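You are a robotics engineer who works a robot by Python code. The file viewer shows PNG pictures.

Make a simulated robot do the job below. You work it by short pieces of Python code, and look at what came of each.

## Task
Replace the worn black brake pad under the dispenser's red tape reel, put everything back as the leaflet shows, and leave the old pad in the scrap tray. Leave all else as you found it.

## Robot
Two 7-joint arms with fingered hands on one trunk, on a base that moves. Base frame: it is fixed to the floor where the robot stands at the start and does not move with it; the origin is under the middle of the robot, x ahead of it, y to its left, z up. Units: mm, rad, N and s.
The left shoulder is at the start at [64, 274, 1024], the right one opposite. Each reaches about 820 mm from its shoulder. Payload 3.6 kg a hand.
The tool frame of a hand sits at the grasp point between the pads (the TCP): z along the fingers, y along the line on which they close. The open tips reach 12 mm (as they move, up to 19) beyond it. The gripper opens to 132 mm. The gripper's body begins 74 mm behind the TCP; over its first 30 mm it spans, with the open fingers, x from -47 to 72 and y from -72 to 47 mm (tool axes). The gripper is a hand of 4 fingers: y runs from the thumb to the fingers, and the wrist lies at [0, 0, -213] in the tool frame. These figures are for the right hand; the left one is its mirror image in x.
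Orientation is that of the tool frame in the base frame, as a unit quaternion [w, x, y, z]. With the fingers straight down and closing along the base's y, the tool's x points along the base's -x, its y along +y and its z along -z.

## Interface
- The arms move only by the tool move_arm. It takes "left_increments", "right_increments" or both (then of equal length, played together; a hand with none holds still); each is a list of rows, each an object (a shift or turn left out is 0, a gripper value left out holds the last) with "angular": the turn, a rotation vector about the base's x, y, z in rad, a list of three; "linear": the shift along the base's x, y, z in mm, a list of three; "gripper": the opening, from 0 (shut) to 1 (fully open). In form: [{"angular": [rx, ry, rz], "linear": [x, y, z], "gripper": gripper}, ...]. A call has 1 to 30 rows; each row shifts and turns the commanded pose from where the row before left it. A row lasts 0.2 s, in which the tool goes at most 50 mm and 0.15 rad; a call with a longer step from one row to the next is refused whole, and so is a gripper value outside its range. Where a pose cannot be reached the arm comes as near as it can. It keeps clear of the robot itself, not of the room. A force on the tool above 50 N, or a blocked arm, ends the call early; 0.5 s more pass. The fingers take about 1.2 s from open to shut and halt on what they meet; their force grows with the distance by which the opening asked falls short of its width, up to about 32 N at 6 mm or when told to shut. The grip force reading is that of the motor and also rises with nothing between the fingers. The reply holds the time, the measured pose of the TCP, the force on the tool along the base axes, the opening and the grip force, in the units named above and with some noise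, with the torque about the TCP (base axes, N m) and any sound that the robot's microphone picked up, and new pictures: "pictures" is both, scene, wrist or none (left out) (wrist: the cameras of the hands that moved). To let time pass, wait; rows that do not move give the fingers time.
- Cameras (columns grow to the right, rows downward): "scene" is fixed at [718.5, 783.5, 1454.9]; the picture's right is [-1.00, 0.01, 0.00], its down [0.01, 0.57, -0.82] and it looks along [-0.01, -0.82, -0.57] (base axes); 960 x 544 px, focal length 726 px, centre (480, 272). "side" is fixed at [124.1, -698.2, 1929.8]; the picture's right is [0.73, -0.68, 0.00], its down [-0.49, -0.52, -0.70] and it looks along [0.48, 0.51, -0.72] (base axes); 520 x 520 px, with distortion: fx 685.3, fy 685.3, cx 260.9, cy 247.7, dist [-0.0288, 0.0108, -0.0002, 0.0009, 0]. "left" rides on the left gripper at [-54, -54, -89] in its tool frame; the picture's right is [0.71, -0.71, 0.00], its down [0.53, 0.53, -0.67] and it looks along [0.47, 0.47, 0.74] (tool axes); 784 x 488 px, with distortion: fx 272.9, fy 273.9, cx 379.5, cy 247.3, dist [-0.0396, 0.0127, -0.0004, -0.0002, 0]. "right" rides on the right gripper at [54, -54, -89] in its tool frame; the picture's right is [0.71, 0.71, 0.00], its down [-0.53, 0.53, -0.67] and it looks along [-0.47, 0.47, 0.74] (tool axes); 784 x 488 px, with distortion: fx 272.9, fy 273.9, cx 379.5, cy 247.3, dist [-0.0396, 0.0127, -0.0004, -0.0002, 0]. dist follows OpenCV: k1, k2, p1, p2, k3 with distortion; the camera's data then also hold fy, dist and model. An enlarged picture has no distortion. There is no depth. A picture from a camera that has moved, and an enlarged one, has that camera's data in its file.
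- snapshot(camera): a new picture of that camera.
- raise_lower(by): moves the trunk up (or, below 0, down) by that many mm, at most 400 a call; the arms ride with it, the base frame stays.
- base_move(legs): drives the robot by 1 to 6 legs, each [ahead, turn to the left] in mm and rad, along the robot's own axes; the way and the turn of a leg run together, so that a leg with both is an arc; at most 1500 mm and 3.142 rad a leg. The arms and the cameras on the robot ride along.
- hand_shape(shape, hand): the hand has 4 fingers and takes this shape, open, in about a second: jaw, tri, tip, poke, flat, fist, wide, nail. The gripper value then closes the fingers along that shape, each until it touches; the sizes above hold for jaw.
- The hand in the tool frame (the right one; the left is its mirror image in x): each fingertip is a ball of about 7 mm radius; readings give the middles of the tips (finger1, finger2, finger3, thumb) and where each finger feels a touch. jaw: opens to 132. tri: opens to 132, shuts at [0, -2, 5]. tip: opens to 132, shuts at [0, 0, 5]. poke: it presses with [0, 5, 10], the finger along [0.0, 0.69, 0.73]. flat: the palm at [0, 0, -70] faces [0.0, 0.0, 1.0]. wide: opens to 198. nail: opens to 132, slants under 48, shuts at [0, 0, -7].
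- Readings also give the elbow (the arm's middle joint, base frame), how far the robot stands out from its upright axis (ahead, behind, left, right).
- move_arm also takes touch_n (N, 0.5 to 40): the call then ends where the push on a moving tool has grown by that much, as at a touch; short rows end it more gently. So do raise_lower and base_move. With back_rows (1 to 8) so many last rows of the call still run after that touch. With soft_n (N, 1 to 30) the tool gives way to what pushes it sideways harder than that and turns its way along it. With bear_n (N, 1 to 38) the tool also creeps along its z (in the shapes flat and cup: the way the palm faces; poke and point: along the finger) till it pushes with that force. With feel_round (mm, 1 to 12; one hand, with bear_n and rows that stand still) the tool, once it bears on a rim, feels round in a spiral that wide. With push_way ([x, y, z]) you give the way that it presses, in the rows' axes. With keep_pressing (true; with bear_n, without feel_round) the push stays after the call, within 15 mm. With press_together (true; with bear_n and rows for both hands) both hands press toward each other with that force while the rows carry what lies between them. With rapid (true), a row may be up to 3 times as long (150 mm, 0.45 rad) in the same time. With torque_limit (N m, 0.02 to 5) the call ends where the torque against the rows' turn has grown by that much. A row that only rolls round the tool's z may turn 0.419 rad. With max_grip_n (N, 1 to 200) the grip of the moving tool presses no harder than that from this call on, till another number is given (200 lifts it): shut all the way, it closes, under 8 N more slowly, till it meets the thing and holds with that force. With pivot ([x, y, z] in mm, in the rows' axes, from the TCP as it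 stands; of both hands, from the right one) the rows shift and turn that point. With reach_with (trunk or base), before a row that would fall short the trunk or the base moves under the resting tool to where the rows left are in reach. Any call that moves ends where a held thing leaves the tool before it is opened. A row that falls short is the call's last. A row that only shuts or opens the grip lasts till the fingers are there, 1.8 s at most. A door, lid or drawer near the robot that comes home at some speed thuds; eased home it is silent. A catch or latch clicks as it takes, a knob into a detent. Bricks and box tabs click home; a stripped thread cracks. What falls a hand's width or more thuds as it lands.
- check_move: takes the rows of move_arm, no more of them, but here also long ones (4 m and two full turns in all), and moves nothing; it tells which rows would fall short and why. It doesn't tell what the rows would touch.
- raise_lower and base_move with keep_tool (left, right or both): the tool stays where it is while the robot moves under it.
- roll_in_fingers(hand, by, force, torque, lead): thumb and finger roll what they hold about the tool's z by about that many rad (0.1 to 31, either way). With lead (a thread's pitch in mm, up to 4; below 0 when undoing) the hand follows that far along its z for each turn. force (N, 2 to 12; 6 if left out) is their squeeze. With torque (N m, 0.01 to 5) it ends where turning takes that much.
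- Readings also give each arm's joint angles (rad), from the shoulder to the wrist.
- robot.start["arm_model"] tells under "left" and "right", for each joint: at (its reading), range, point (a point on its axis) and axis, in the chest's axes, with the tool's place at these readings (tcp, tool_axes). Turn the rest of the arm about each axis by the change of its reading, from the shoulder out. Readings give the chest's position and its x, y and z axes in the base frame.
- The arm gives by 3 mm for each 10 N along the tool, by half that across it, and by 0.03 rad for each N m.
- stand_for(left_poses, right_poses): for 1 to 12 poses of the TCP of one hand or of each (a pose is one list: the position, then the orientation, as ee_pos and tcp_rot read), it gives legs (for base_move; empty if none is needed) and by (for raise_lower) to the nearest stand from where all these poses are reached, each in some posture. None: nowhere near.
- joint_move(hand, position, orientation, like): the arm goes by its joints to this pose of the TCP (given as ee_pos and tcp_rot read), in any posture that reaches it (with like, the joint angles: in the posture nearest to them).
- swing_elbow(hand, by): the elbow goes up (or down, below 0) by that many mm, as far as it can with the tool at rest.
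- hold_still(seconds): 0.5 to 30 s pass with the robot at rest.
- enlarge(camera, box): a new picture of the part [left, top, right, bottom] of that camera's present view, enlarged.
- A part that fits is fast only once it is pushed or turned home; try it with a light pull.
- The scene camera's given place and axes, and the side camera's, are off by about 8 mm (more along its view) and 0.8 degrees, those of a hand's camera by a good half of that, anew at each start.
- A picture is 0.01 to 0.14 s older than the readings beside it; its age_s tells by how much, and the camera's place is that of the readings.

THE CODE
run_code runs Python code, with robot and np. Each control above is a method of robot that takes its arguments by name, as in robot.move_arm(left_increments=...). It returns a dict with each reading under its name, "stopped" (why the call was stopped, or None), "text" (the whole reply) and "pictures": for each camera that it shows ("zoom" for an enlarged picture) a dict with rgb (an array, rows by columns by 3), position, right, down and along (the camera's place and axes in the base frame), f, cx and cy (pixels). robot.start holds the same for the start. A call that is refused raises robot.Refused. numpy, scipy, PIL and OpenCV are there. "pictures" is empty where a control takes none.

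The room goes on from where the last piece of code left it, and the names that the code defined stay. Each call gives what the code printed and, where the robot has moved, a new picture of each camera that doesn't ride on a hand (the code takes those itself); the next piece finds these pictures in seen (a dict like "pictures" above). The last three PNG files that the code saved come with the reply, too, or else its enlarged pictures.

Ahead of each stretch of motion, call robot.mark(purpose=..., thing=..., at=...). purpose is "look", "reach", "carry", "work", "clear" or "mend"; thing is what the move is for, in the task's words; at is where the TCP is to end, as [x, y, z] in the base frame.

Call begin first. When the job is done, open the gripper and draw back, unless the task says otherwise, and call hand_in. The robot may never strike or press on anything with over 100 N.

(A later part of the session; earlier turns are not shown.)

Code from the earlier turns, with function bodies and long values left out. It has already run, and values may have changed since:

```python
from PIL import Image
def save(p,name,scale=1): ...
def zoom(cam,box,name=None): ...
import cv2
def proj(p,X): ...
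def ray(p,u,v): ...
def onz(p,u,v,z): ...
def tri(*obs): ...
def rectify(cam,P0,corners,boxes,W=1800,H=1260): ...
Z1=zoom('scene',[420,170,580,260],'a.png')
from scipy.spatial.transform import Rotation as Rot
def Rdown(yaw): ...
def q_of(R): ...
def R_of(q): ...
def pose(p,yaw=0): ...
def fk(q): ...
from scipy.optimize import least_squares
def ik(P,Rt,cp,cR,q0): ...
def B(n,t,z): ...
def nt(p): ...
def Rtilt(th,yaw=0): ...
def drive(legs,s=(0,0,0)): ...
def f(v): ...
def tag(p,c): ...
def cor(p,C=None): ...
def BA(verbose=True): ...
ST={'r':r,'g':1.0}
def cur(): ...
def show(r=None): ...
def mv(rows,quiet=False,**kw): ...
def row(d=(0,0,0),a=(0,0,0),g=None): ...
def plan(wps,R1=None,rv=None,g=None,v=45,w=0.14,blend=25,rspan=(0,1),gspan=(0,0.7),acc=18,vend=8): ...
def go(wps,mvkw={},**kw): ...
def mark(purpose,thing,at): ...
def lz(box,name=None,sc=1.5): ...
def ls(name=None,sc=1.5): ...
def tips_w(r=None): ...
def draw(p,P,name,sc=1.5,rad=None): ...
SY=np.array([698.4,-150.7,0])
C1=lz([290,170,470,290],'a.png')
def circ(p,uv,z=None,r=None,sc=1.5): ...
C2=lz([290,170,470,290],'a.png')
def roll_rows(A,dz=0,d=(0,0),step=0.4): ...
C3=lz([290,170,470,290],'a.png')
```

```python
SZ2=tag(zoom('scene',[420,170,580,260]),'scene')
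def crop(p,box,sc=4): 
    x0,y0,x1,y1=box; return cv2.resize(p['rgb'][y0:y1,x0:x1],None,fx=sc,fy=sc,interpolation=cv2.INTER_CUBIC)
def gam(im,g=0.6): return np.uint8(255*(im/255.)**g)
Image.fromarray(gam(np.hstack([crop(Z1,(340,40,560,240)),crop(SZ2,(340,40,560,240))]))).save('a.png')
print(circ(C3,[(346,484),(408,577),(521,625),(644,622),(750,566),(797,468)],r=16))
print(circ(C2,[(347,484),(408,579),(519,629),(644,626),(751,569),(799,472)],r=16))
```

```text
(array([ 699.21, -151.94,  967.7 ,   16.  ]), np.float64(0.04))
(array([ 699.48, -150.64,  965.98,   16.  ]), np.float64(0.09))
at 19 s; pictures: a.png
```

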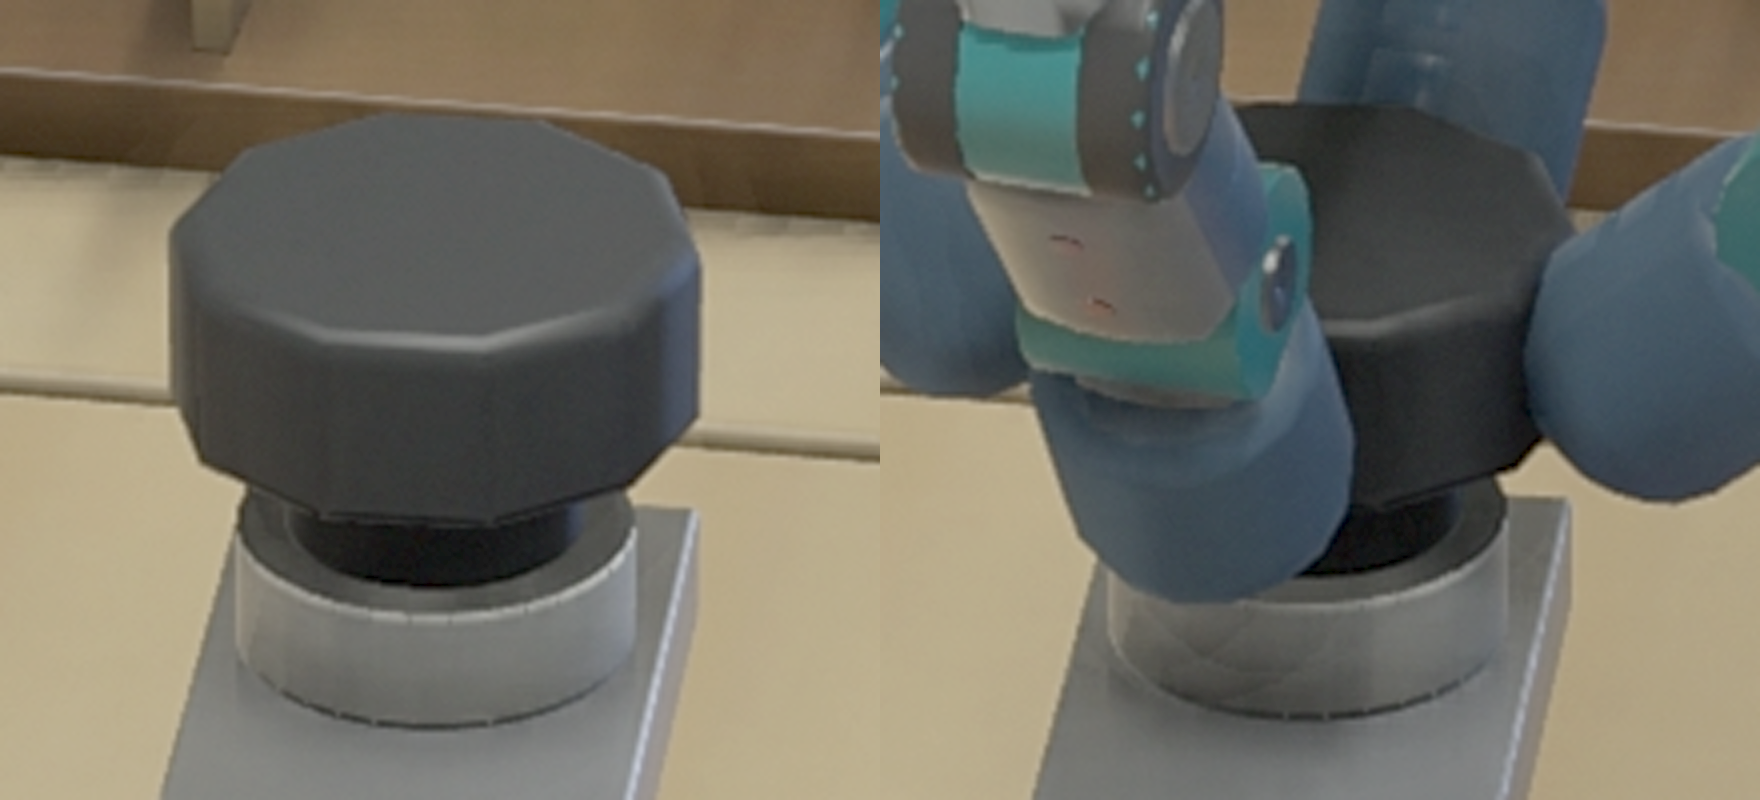

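```python
def shift(pa,pb,box,m=25):
    x0,y0,x1,y1=box
    a=cv2.cvtColor(pa['rgb'],cv2.COLOR_RGB2GRAY).astype(np.float32); b=cv2.cvtColor(pb['rgb'],cv2.COLOR_RGB2GRAY).astype(np.float32)
    def gm(i):
        i=cv2.GaussianBlur(i,(0,0),1.0); return np.sqrt(np.hypot(cv2.Sobel(i,cv2.CV_32F,1,0),cv2.Sobel(i,cv2.CV_32F,0,1)))
    a,b=gm(a),gm(b); X0,Y0=max(x0-m,0),max(y0-m,0)
    res=cv2.matchTemplate(b[Y0:y1+m,X0:x1+m],a[y0:y1,x0:x1],cv2.TM_CCOEFF_NORMED); j,i=np.unravel_index(res.argmax(),res.shape)
    def sub(l,c,r_): return 0.5*(l-r_)/(l-2*c+r_)
    try: di,dj=sub(*res[j,i-1:i+2]),sub(*res[j-1:j+2,i])
    except Exception: di=dj=0
    return round(float(X0+i+di-x0),2),round(float(Y0+j+dj-y0),2),round(float(res.max()),2)
for nm,bx in {'roller':(790,250,890,350),'plate corner':(235,385,290,430),'plate corner2':(890,420,940,480),'knobR':(280,370,450,500),'orangeY':(520,290,600,410),'board':(700,0,900,120)}.items(): print(nm,shift(Z1,SZ2,bx))
save(SZ2,'a.png')
```

```text
roller (0.08, 0.02, 0.97)
plate corner (0.03, 0.04, 0.99)
plate corner2 (-0.32, -0.04, 0.95)
knobR (-0.13, -0.19, 0.96)
orangeY (-1.04, -1.28, 0.95)
board (0.0, 0.0, 0.97)
at 19 s; pictures: a.png
```

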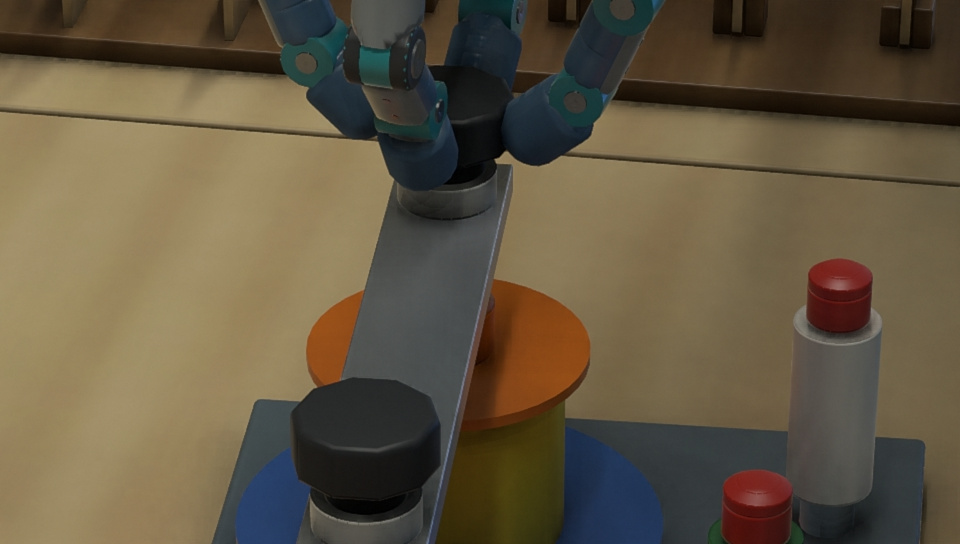

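```python
SY=np.array([698.1,-150.8,0])
def brief(tag_=''):
    r=ST['r']; x=R_of(r['left_tcp_rot']).apply([-1,0,0]); T=np.array(r['left_fingertips'])
    print(tag_,f"t={r['clock']} stop={r['stopped']} p={r['left_ee_pos']} yaw={np.arctan2(x[1],x[0]):.2f} F={r['left_force']} mF={r.get('left_mean force')} Tz={r['left_torque'][2]} gap={r['left_finger_gap']} grip={r['left_grip_force']} q7={r['left_joint angles'][6]} off={((T[0,0]+T[2,0])/2).round(1),((T[1,1]+T[3,1])/2).round(1)}",r.get('sound',''))
def regrip(S,A,z,g_open=0.32,d=(0,0),grip=15):
    mv([row(g=g_open)],quiet=True)
    mv(roll_rows(A,z-cur()[0][2],d),quiet=True); brief('back')
    e=S[:2]-cur()[0][:2]
    mv([row([e[0],e[1],0],g=0.0),row()],quiet=True,max_grip_n=grip); brief('shut')
regrip(SY,-5.4,966.5,d=(0.85,0.65))
mv(roll_rows(5.4,1.9,(-1.45,-0.75))+[row(),row()],quiet=True,torque_limit=0.6); brief('turned')
SZ3=tag(zoom('scene',[420,170,580,260]),'scene')
Image.fromarray(gam(np.hstack([crop(SZ2,(340,40,560,240)),crop(SZ3,(340,40,560,240))]))).save('a.png')
```

```text
back t=23.9 stop=None p=[697.6, -150.7, 965.8] yaw=-2.60 F=[0.1, 0.3, 0.4] mF=None Tz=-0.01 gap=42.5 grip=0.1 q7=-2.742 off=(np.float64(-0.3), np.float64(0.1)) 
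shut t=25.2 stop=None p=[697.2, -151.1, 965.8] yaw=-2.60 F=[-1.0, -1.1, -0.1] mF=None Tz=0.01 gap=26.9 grip=10.5 q7=-2.737 off=(np.float64(-0.7), np.float64(-1.8)) 
turned t=29.1 stop=None p=[698.3, -151.4, 967.9] yaw=2.80 F=[-0.1, 0.1, -0.1] mF=[0.25, 0.76, -0.24] Tz=-0.01 gap=27.2 grip=10.5 q7=2.403 off=(np.float64(-0.7), np.float64(-1.8))
at 29 s; pictures: scene, side, a.png
```

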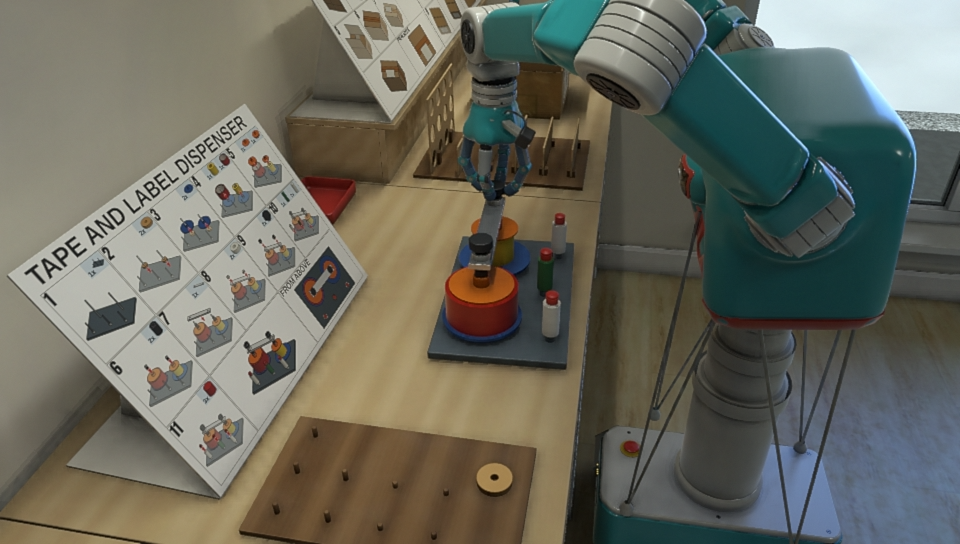

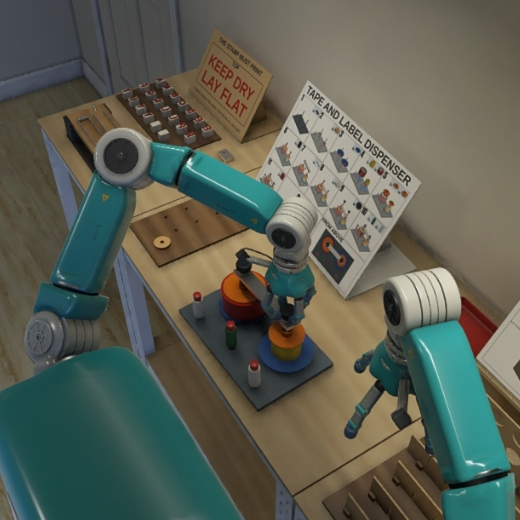

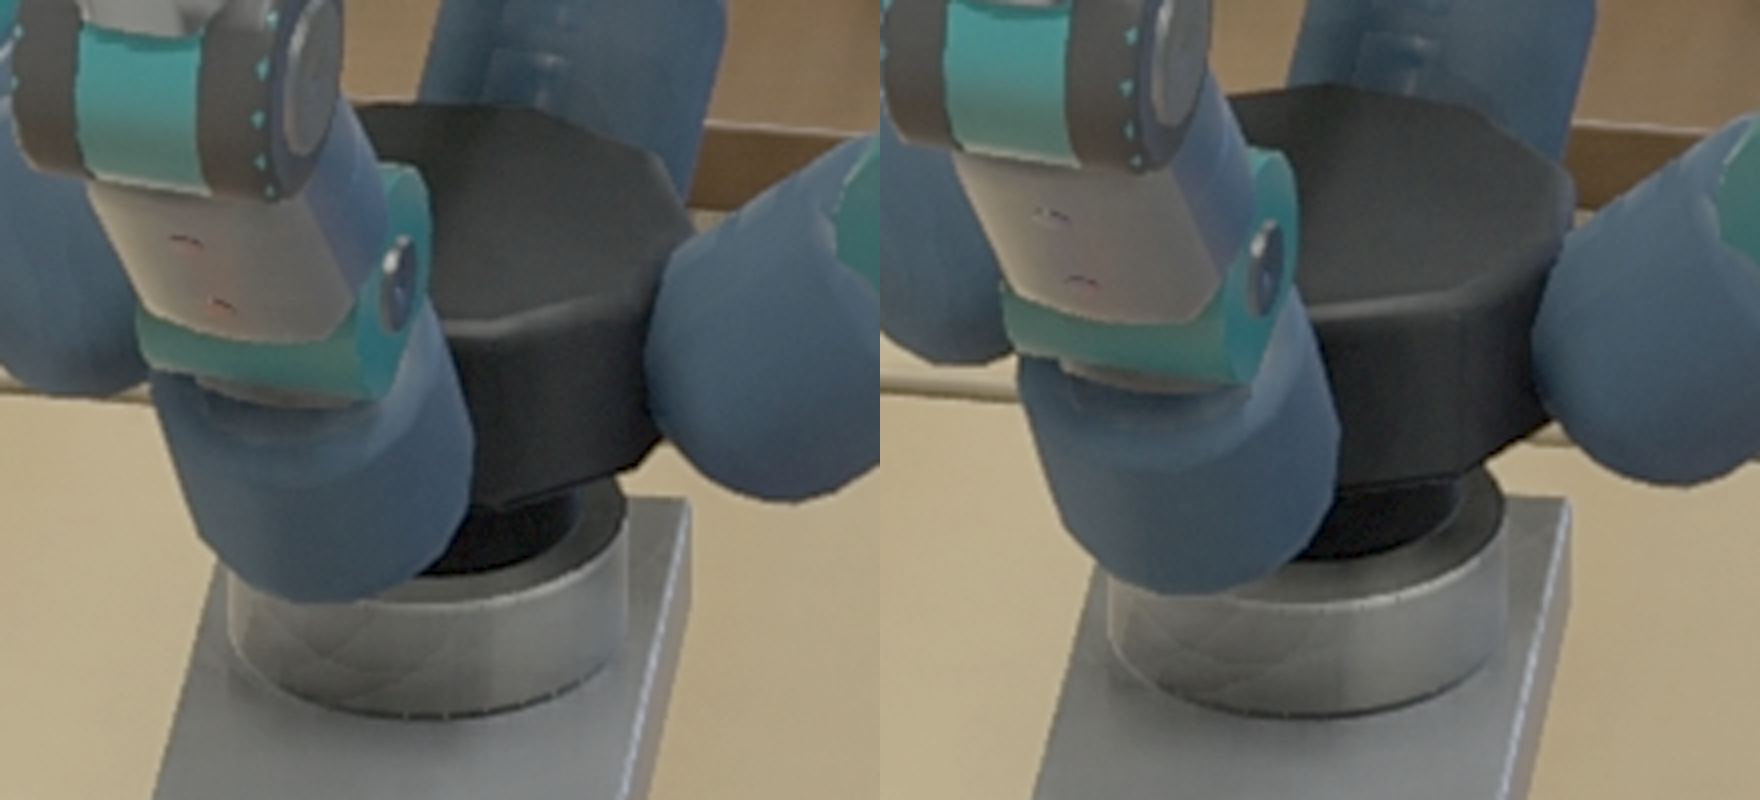

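```python
regrip(SY,-5.4,967.3,d=(0.85,0.65))
mv(roll_rows(5.4,3.0,(-1.0,-0.5))+[row(),row()],quiet=True,torque_limit=0.6); brief('turned')
SZ4=tag(zoom('scene',[420,170,580,260]),'scene')
Image.fromarray(gam(np.hstack([crop(SZ3,(340,40,560,240)),crop(SZ4,(340,40,560,240))]))).save('a.png')
C4=lz([290,170,470,290],'b.png')
```

```text
back t=33.7 stop=None p=[698.5, -152.7, 967.1] yaw=-2.60 F=[0.2, 0.3, 0.4] mF=None Tz=0.0 gap=41.0 grip=0.1 q7=-2.742 off=(np.float64(-0.6), np.float64(-0.2)) 
shut t=34.6 stop=None p=[700.0, -150.7, 968.2] yaw=-2.59 F=[-0.5, -1.0, 1.1] mF=None Tz=0.0 gap=27.2 grip=0.1 q7=-2.738 off=(np.float64(-0.1), np.float64(-1.2)) 
turned t=38.5 stop=None p=[698.5, -150.6, 967.7] yaw=2.81 F=[2.4, -1.9, -2.1] mF=[2.27, -2.09, -1.3] Tz=-0.06 gap=26.8 grip=14.9 q7=2.416 off=(np.float64(-0.7), np.float64(-1.1))
at 38 s; pictures: scene, side, a.png, b.png
```

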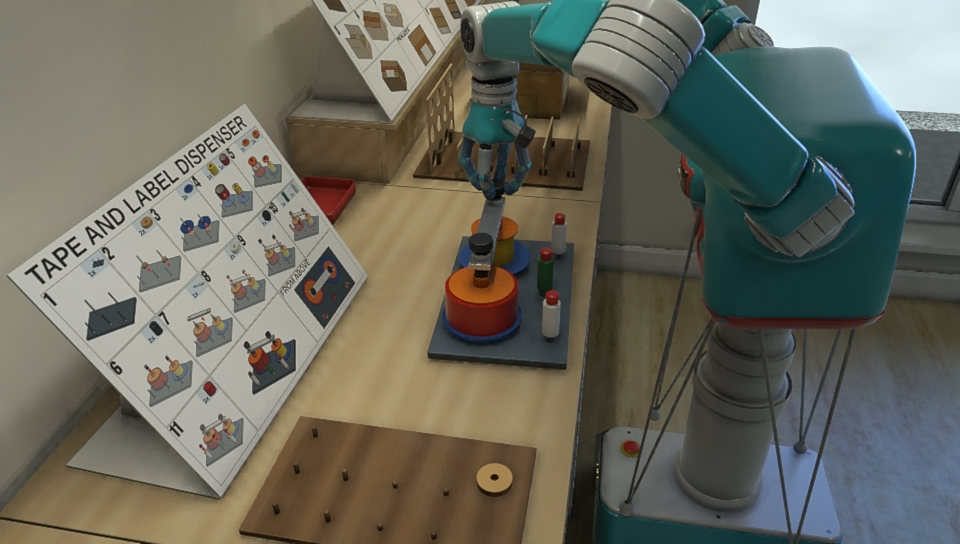

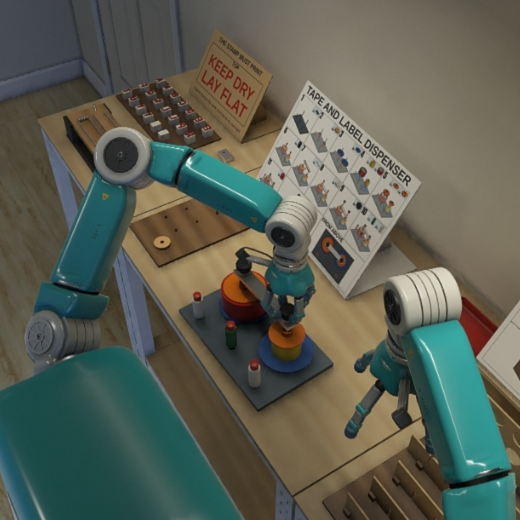

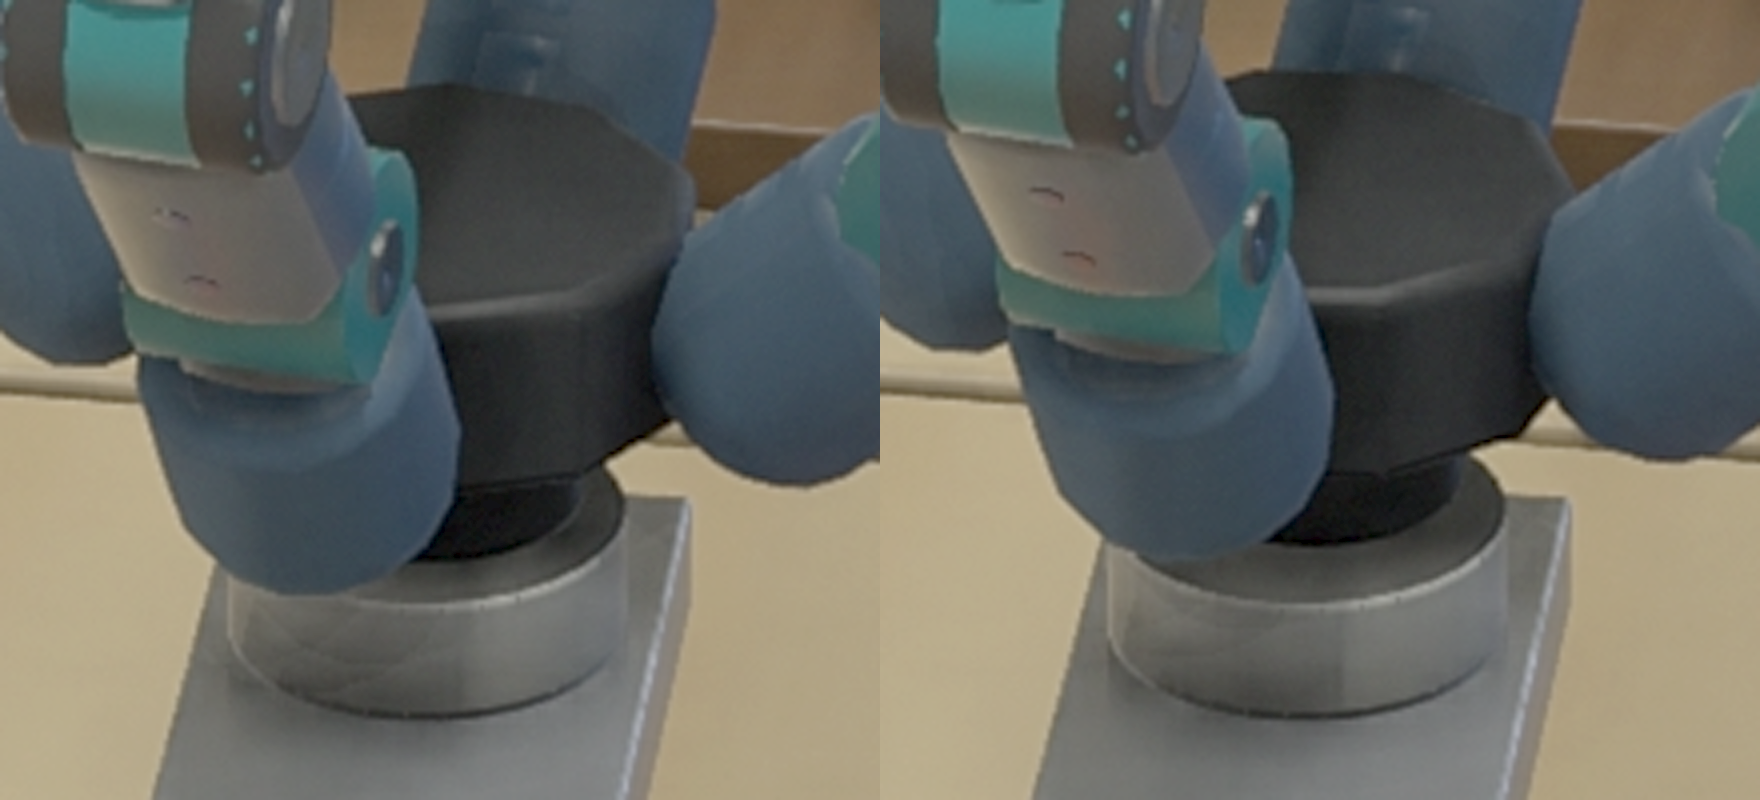

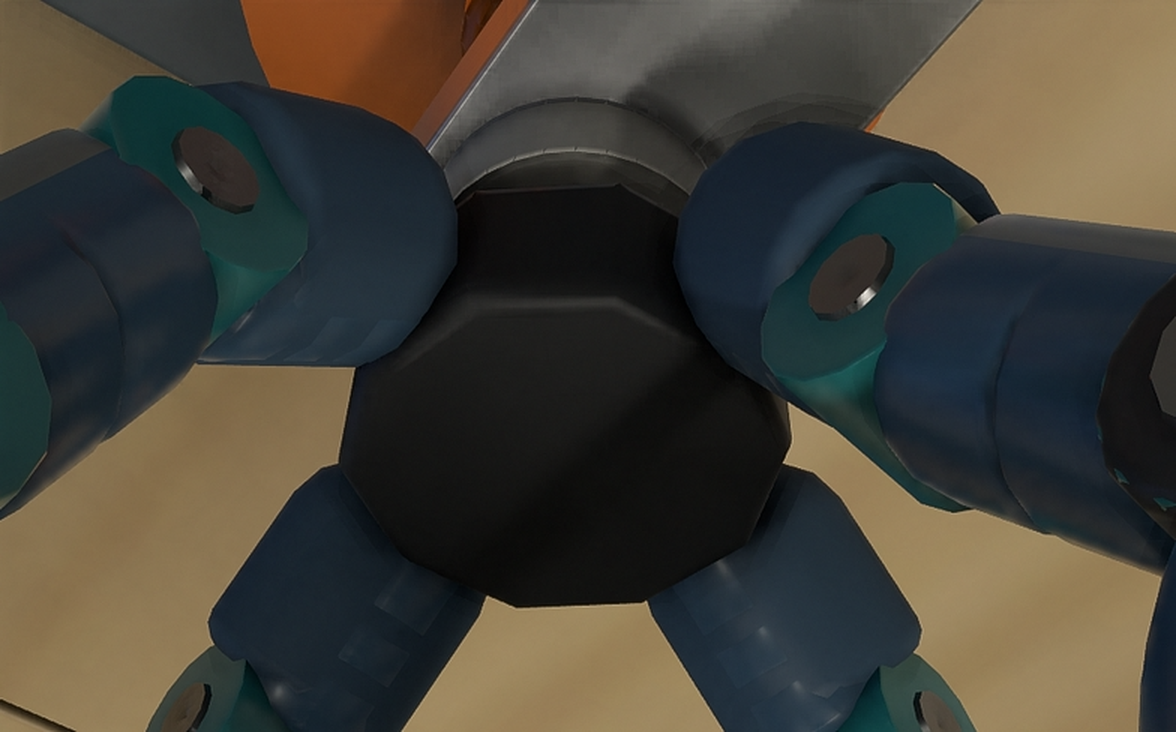

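```python
ST['cmd']=np.array([697.8,-149.4,969.5]); ST['R']=Rdown(2.80); ST['log']=[]
def cur(): return ST['cmd'].copy(),ST['R']
def meas(): r=ST['r']; return np.array(r['left_ee_pos'],float),R_of(r['left_tcp_rot'])
def mv(rows,quiet=False,free=True,**kw):
    r=robot.move_arm(left_increments=rows,**kw); ST['r']=r
    for w in rows:
        if 'gripper' in w: ST['g']=w['gripper']
        ST['cmd']=ST['cmd']+np.array(w.get('linear',[0,0,0])); ST['R']=Rot.from_rotvec(w.get('angular',[0,0,0]))*ST['R']
    p,R=meas(); e=p-ST['cmd']; er=(R*ST['R'].inv()).as_rotvec()
    ST['log'].append((r['clock'],ST['cmd'].copy(),e,er,r['stopped']))
    if r['stopped']: print('STOPPED:',r['stopped'],'| off',e.round(1),er.round(3))
    if not quiet: brief()
    return r
def brief(tag_=''):
    r=ST['r']; x=ST['R'].apply([-1,0,0]); T=np.array(r['left_fingertips']); p,R=meas()
    print(tag_,f"t={r['clock']} cmd={ST['cmd'].round(1)} err={(p-ST['cmd']).round(1)} rerr={(R*ST['R'].inv()).as_rotvec().round(3)} yaw={np.arctan2(x[1],x[0]):.2f} F={r['left_force']} mF={r.get('left_mean force')} Tz={r['left_torque'][2]} gap={r['left_finger_gap']} grip={r['left_grip_force']} q7={r['left_joint angles'][6]} off=({(T[0,0]+T[2,0])/2:.1f},{(T[1,1]+T[3,1])/2:.1f})",*[l for l in r['text'].split('\n') if any(w in l for w in('sound','heard','click','thud','crack'))])
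def stroke(A,dz_back,dz,d=(0,0),dback=(0,0),grip=15,tl=0.6):
    mv([row(g=0.32)],quiet=True)
    mv(roll_rows(-A,dz_back,dback),quiet=True); brief('back')
    mv([row(g=0.0)],quiet=True,max_grip_n=grip); brief('shut')
    mv(roll_rows(A,dz,d)+[row(),row()],quiet=True,torque_limit=tl); brief('turned')
stroke(5.4,-1.5,3.0,dback=(0.3,-1.0))
SZ5=tag(zoom('scene',[420,170,580,260]),'scene')
Image.fromarray(gam(np.hstack([crop(SZ4,(340,40,560,240)),crop(SZ5,(340,40,560,240))]))).save('a.png')
C5=lz([290,170,470,290],'b.png')
```

```text
back t=43.1 cmd=[ 698.1 -150.4  968. ] err=[-0.7  0.1  0.5] rerr=[ 0.001 -0.004 -0.001] yaw=-2.60 F=[1.0, 0.0, -0.7] mF=None Tz=0.02 gap=42.3 grip=0.1 q7=-2.73 off=(-0.1,-0.0)
shut t=44.1 cmd=[ 698.1 -150.4  968. ] err=[-0.7  0.2  0.2] rerr=[ 0.001 -0.004  0.003] yaw=-2.60 F=[-0.4, -0.2, 0.6] mF=[0.0, 0.37, 0.04] Tz=0.0 gap=25.6 grip=10.5 q7=-2.726 off=(-0.2,-0.7)
turned t=47.6 cmd=[ 698.1 -150.4  971. ] err=[-1.5 -0.3 -0.6] rerr=[-0.001  0.004  0.002] yaw=2.80 F=[-0.2, 3.6, -1.0] mF=[0.31, 2.49, -2.39] Tz=-0.03 gap=25.9 grip=15.1 q7=2.416 off=(0.1,-0.7)
at 48 s; pictures: scene, side, a.png, b.png
```

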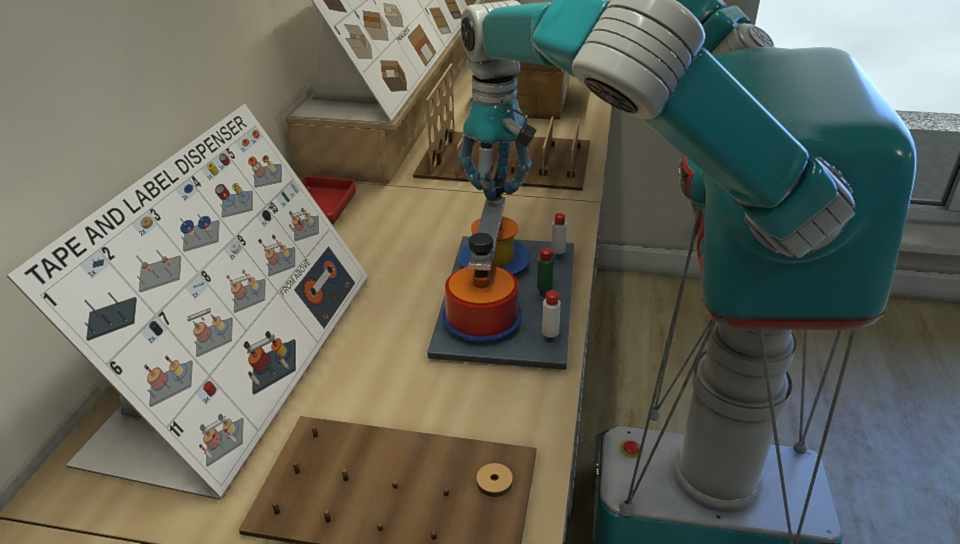

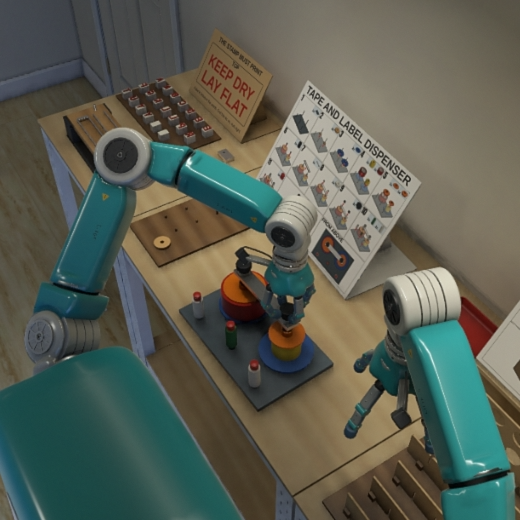

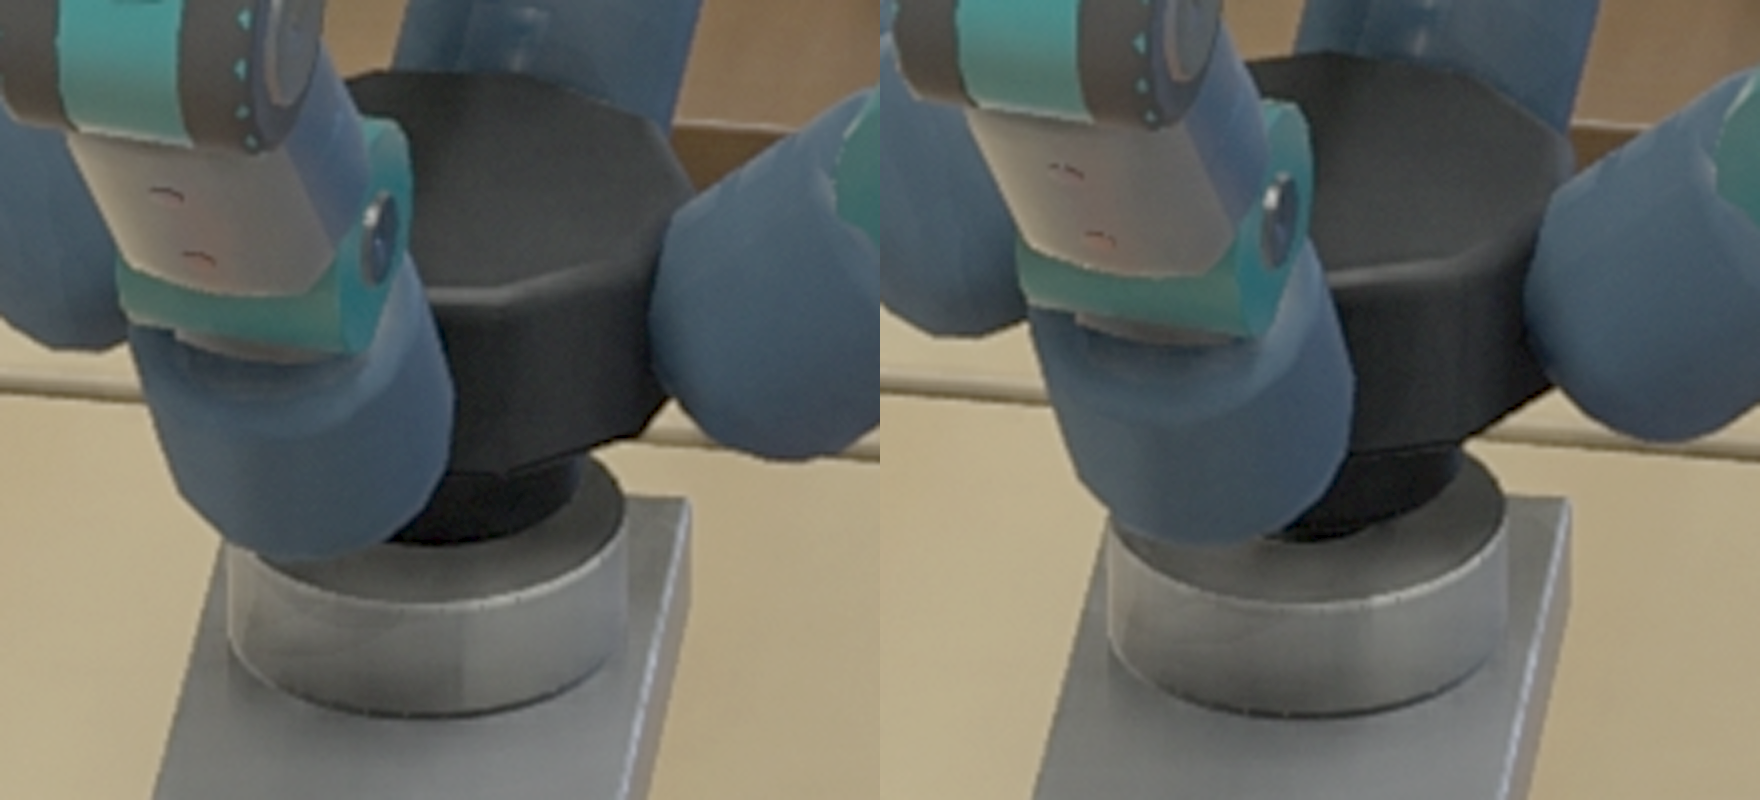

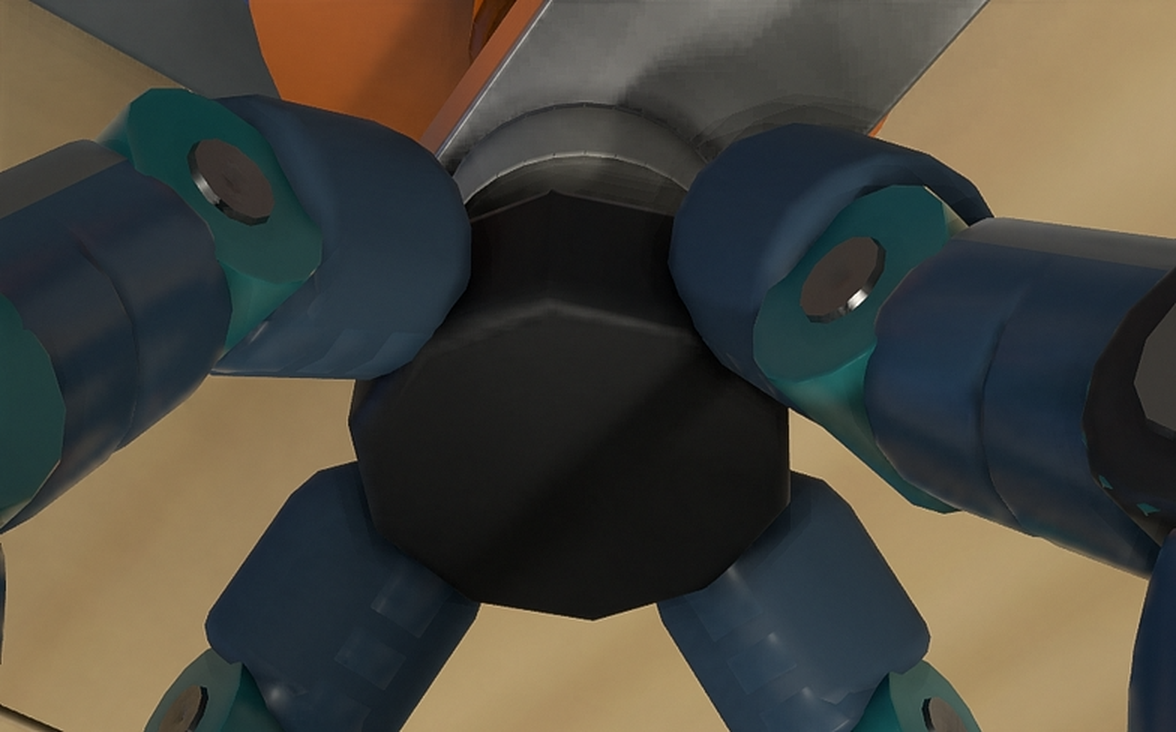

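```python
turns=(5.1+3*5.4)/2/np.pi
for i in range(4):
    stroke(5.4,-2.2,3.3,d=(0,0.3),dback=(0,-0.3)); turns+=5.4/2/np.pi
    if ST['r']['stopped'] or ST['r']['left_mean force'][2]>-1.1: break
print(turns)
SZ6=tag(zoom('scene',[420,170,580,260]),'scene')
Image.fromarray(gam(np.hstack([crop(SZ5,(340,40,560,240)),crop(SZ6,(340,40,560,240))]))).save('a.png')
C6=lz([290,170,470,290],'b.png')
```

```text
back t=52.3 cmd=[ 698.1 -150.7  968.8] err=[-0.8 -0.7 -0.3] rerr=[-0.002  0.001  0.001] yaw=-2.60 F=[1.1, 0.6, -0.4] mF=None Tz=0.0 gap=42.0 grip=0.0 q7=-2.73 off=(-0.2,-0.7)
shut t=53.4 cmd=[ 698.1 -150.7  968.8] err=[-1.  -0.9 -0.2] rerr=[-0.005  0.003  0.005] yaw=-2.60 F=[0.4, -0.5, 1.0] mF=[0.16, 0.19, 0.71] Tz=-0.02 gap=27.3 grip=13.6 q7=-2.726 off=(1.4,-0.6)
turned t=57.3 cmd=[ 698.1 -150.4  972.1] err=[-2.3 -1.5 -1.1] rerr=[-0.006  0.001  0.004] yaw=2.80 F=[-1.9, 0.3, -2.7] mF=[-2.29, 0.01, -2.19] Tz=0.03 gap=27.2 grip=15.2 q7=2.419 off=(0.4,-1.0)
back t=61.9 cmd=[ 698.1 -150.7  969.9] err=[-1.5 -1.  -0.4] rerr=[-0.004 -0.001 -0.005] yaw=-2.60 F=[-0.4, -0.1, 1.0] mF=None Tz=0.01 gap=43.3 grip=0.0 q7=-2.73 off=(-0.3,0.4)
shut t=63.2 cmd=[ 698.1 -150.7  969.9] err=[-2.2 -0.5 -1.4] rerr=[-0.002  0.001  0.003] yaw=-2.60 F=[-0.3, -0.2, 0.2] mF=[0.1, 0.25, 0.16] Tz=-0.02 gap=28.8 grip=10.5 q7=-2.724 off=(1.2,-1.0)
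turned t=67.1 cmd=[ 698.1 -150.4  973.2] err=[-2.1 -0.2 -3.5] rerr=[ 0.004 -0.001  0.002] yaw=2.80 F=[-2.7, 2.4, -3.5] mF=[-2.42, 2.85, -4.12] Tz=0.02 gap=29.5 grip=15.3 q7=2.428 off=(0.8,-1.0)
back t=72.4 cmd=[ 698.1 -150.7  971. ] err=[ 1.   0.  -1.7] rerr=[-0.002 -0.001  0.003] yaw=-2.60 F=[-0.2, -0.5, -0.2] mF=None Tz=0.03 gap=43.4 grip=0.0 q7=-2.723 off=(0.4,-0.3)
shut t=73.5 cmd=[ 698.1 -150.7  971. ] err=[-1.6 -1.9 -2. ] rerr=[ 0.    -0.     0.003] yaw=-2.60 F=[-1.0, 1.4, 0.7] mF=[-0.27, 0.31, 0.65] Tz=-0.02 gap=25.0 grip=15.0 q7=-2.723 off=(1.6,-1.0)
turned t=77.4 cmd=[ 698.1 -150.4  974.3] err=[-1.8 -0.2 -3.1] rerr=[-0.002 -0.002  0.006] yaw=2.80 F=[-2.0, 1.0, -0.6] mF=[-1.14, 1.03, -0.6] Tz=-0.01 gap=25.4 grip=15.0 q7=2.429 off=(0.8,-0.9)
5.968310365946077
at 77 s; pictures: scene, side, a.png, b.png
```

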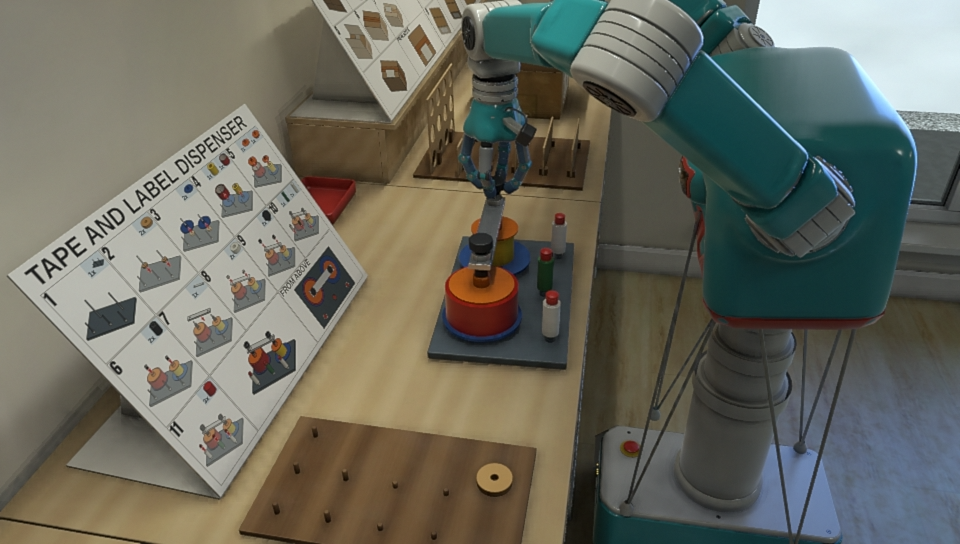

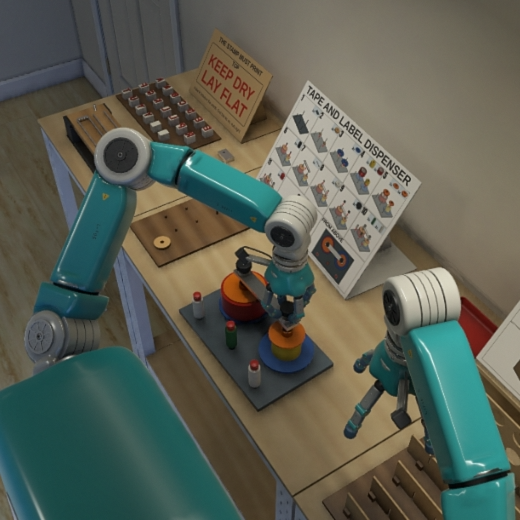

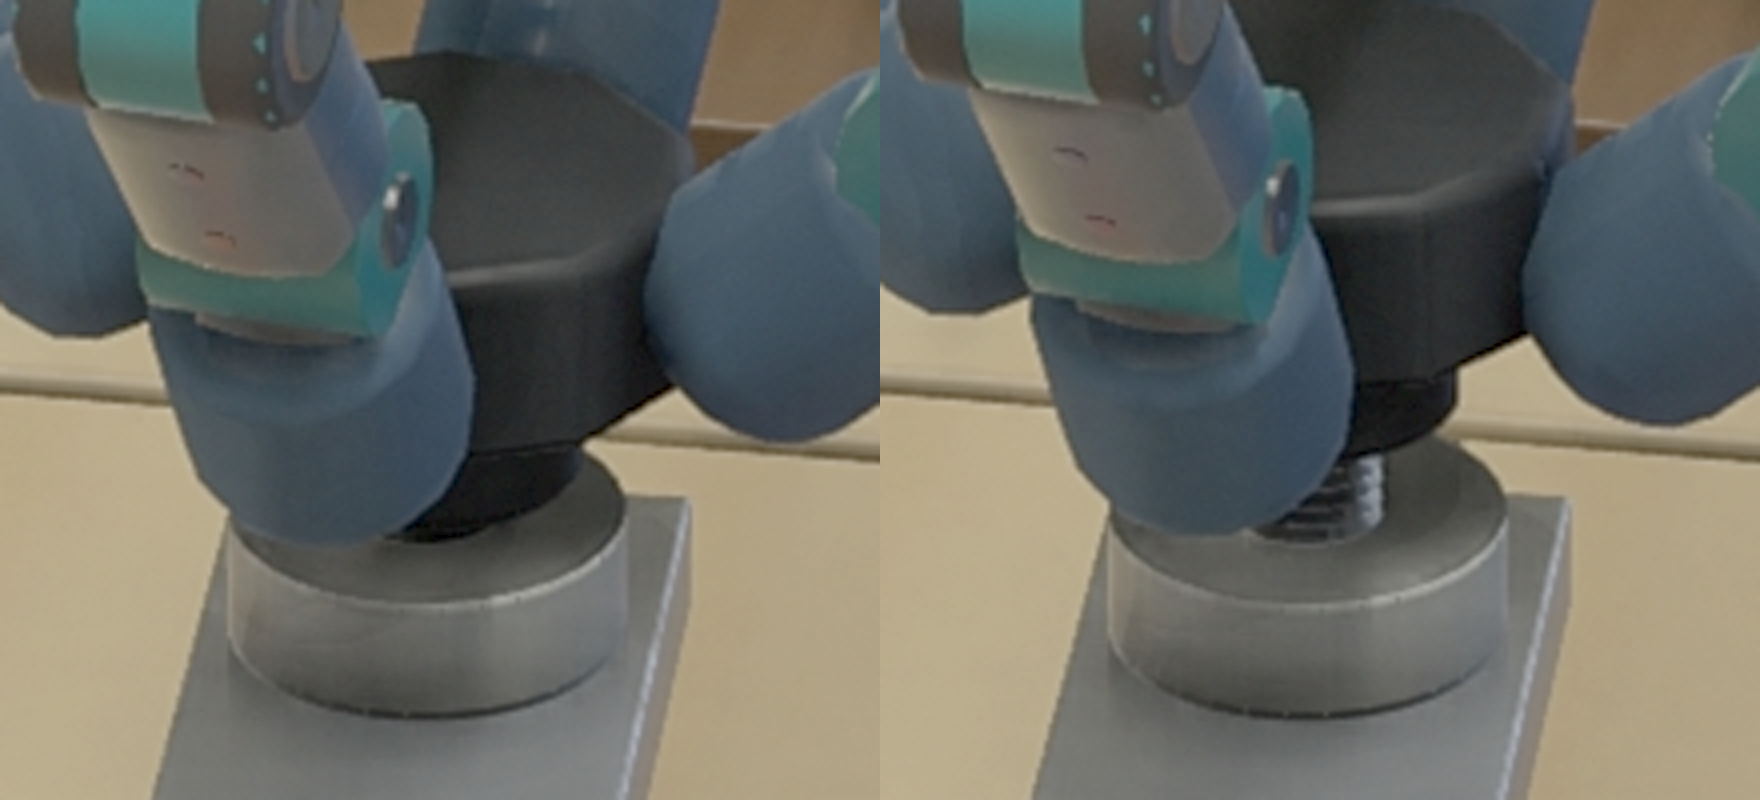

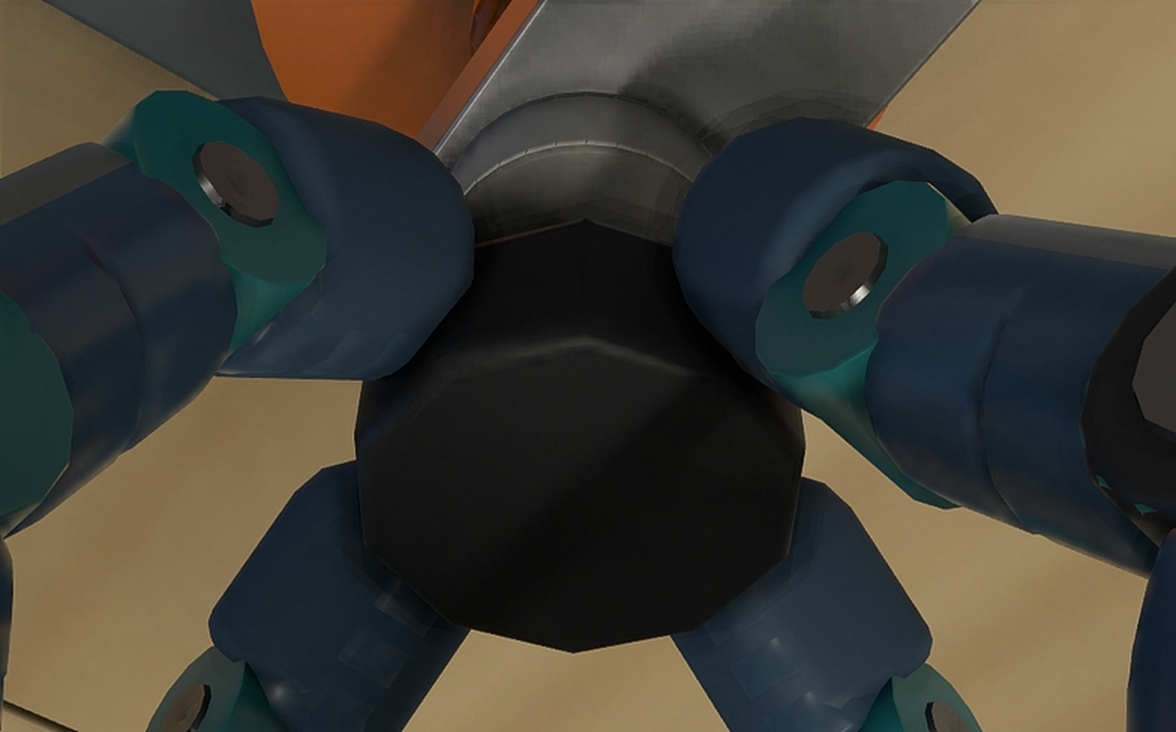

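```python
def rebase(n=1,rot=False):
    e=np.mean([l[2] for l in ST['log'][-n:]],0); ST['cmd']=ST['cmd']+e
    if rot: ST['R']=Rot.from_rotvec(np.mean([l[3] for l in ST['log'][-n:]],0))*ST['R']
    ST['log']=[(a,b+e,c-e,d,s) for a,b,c,d,s in ST['log']]
def yaw_now(): x=ST['R'].apply([-1,0,0]); return np.arctan2(x[1],x[0])
def go(wps,yaw=None,mvkw={},**kw):
    if yaw is not None: kw['rv']=[0,0,yaw-ST['yaw']]
    rows=plan(wps,**kw); assert len(rows)<=30,len(rows)
    r=mv(rows,**mvkw)
    if yaw is not None: ST['yaw']=yaw
    return r
ST['yaw']=2.8
rebase(3)
ZT=823.5
PARK={'knobY':B(850,-110,0),'washerY':B(850,-45,0),'knobR':B(625,240,0),'washerR':B(625,300,0),'bar':B(818,95,0),'spacer':B(695,265,0),'cap':B(650,-165,0),'reel':B(765,-170,0),'disc':B(805,268,0)}
mark('carry','knob over the yellow reel',PARK['knobY']+[0,0,840])
r=mv([row([0,0,3]),row([0,0,4]),row([0,0,5])],touch_n=5)
KY_hover=(cur()[0],lz([290,130,470,290],'b.png'))
SZ7=tag(zoom('scene',[420,150,580,240],'a.png'),'scene')
```

```text
 t=78.5 cmd=[ 697.3 -151.1  984. ] err=[ 0.1 -0.2 -0.6] rerr=[-0.002 -0.002  0.006] yaw=2.80 F=[0.2, 0.3, -0.6] mF=None Tz=-0.01 gap=25.4 grip=15.1 q7=2.419 off=(0.8,-0.9)
at 78 s; pictures: scene, side, b.png, a.png
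```

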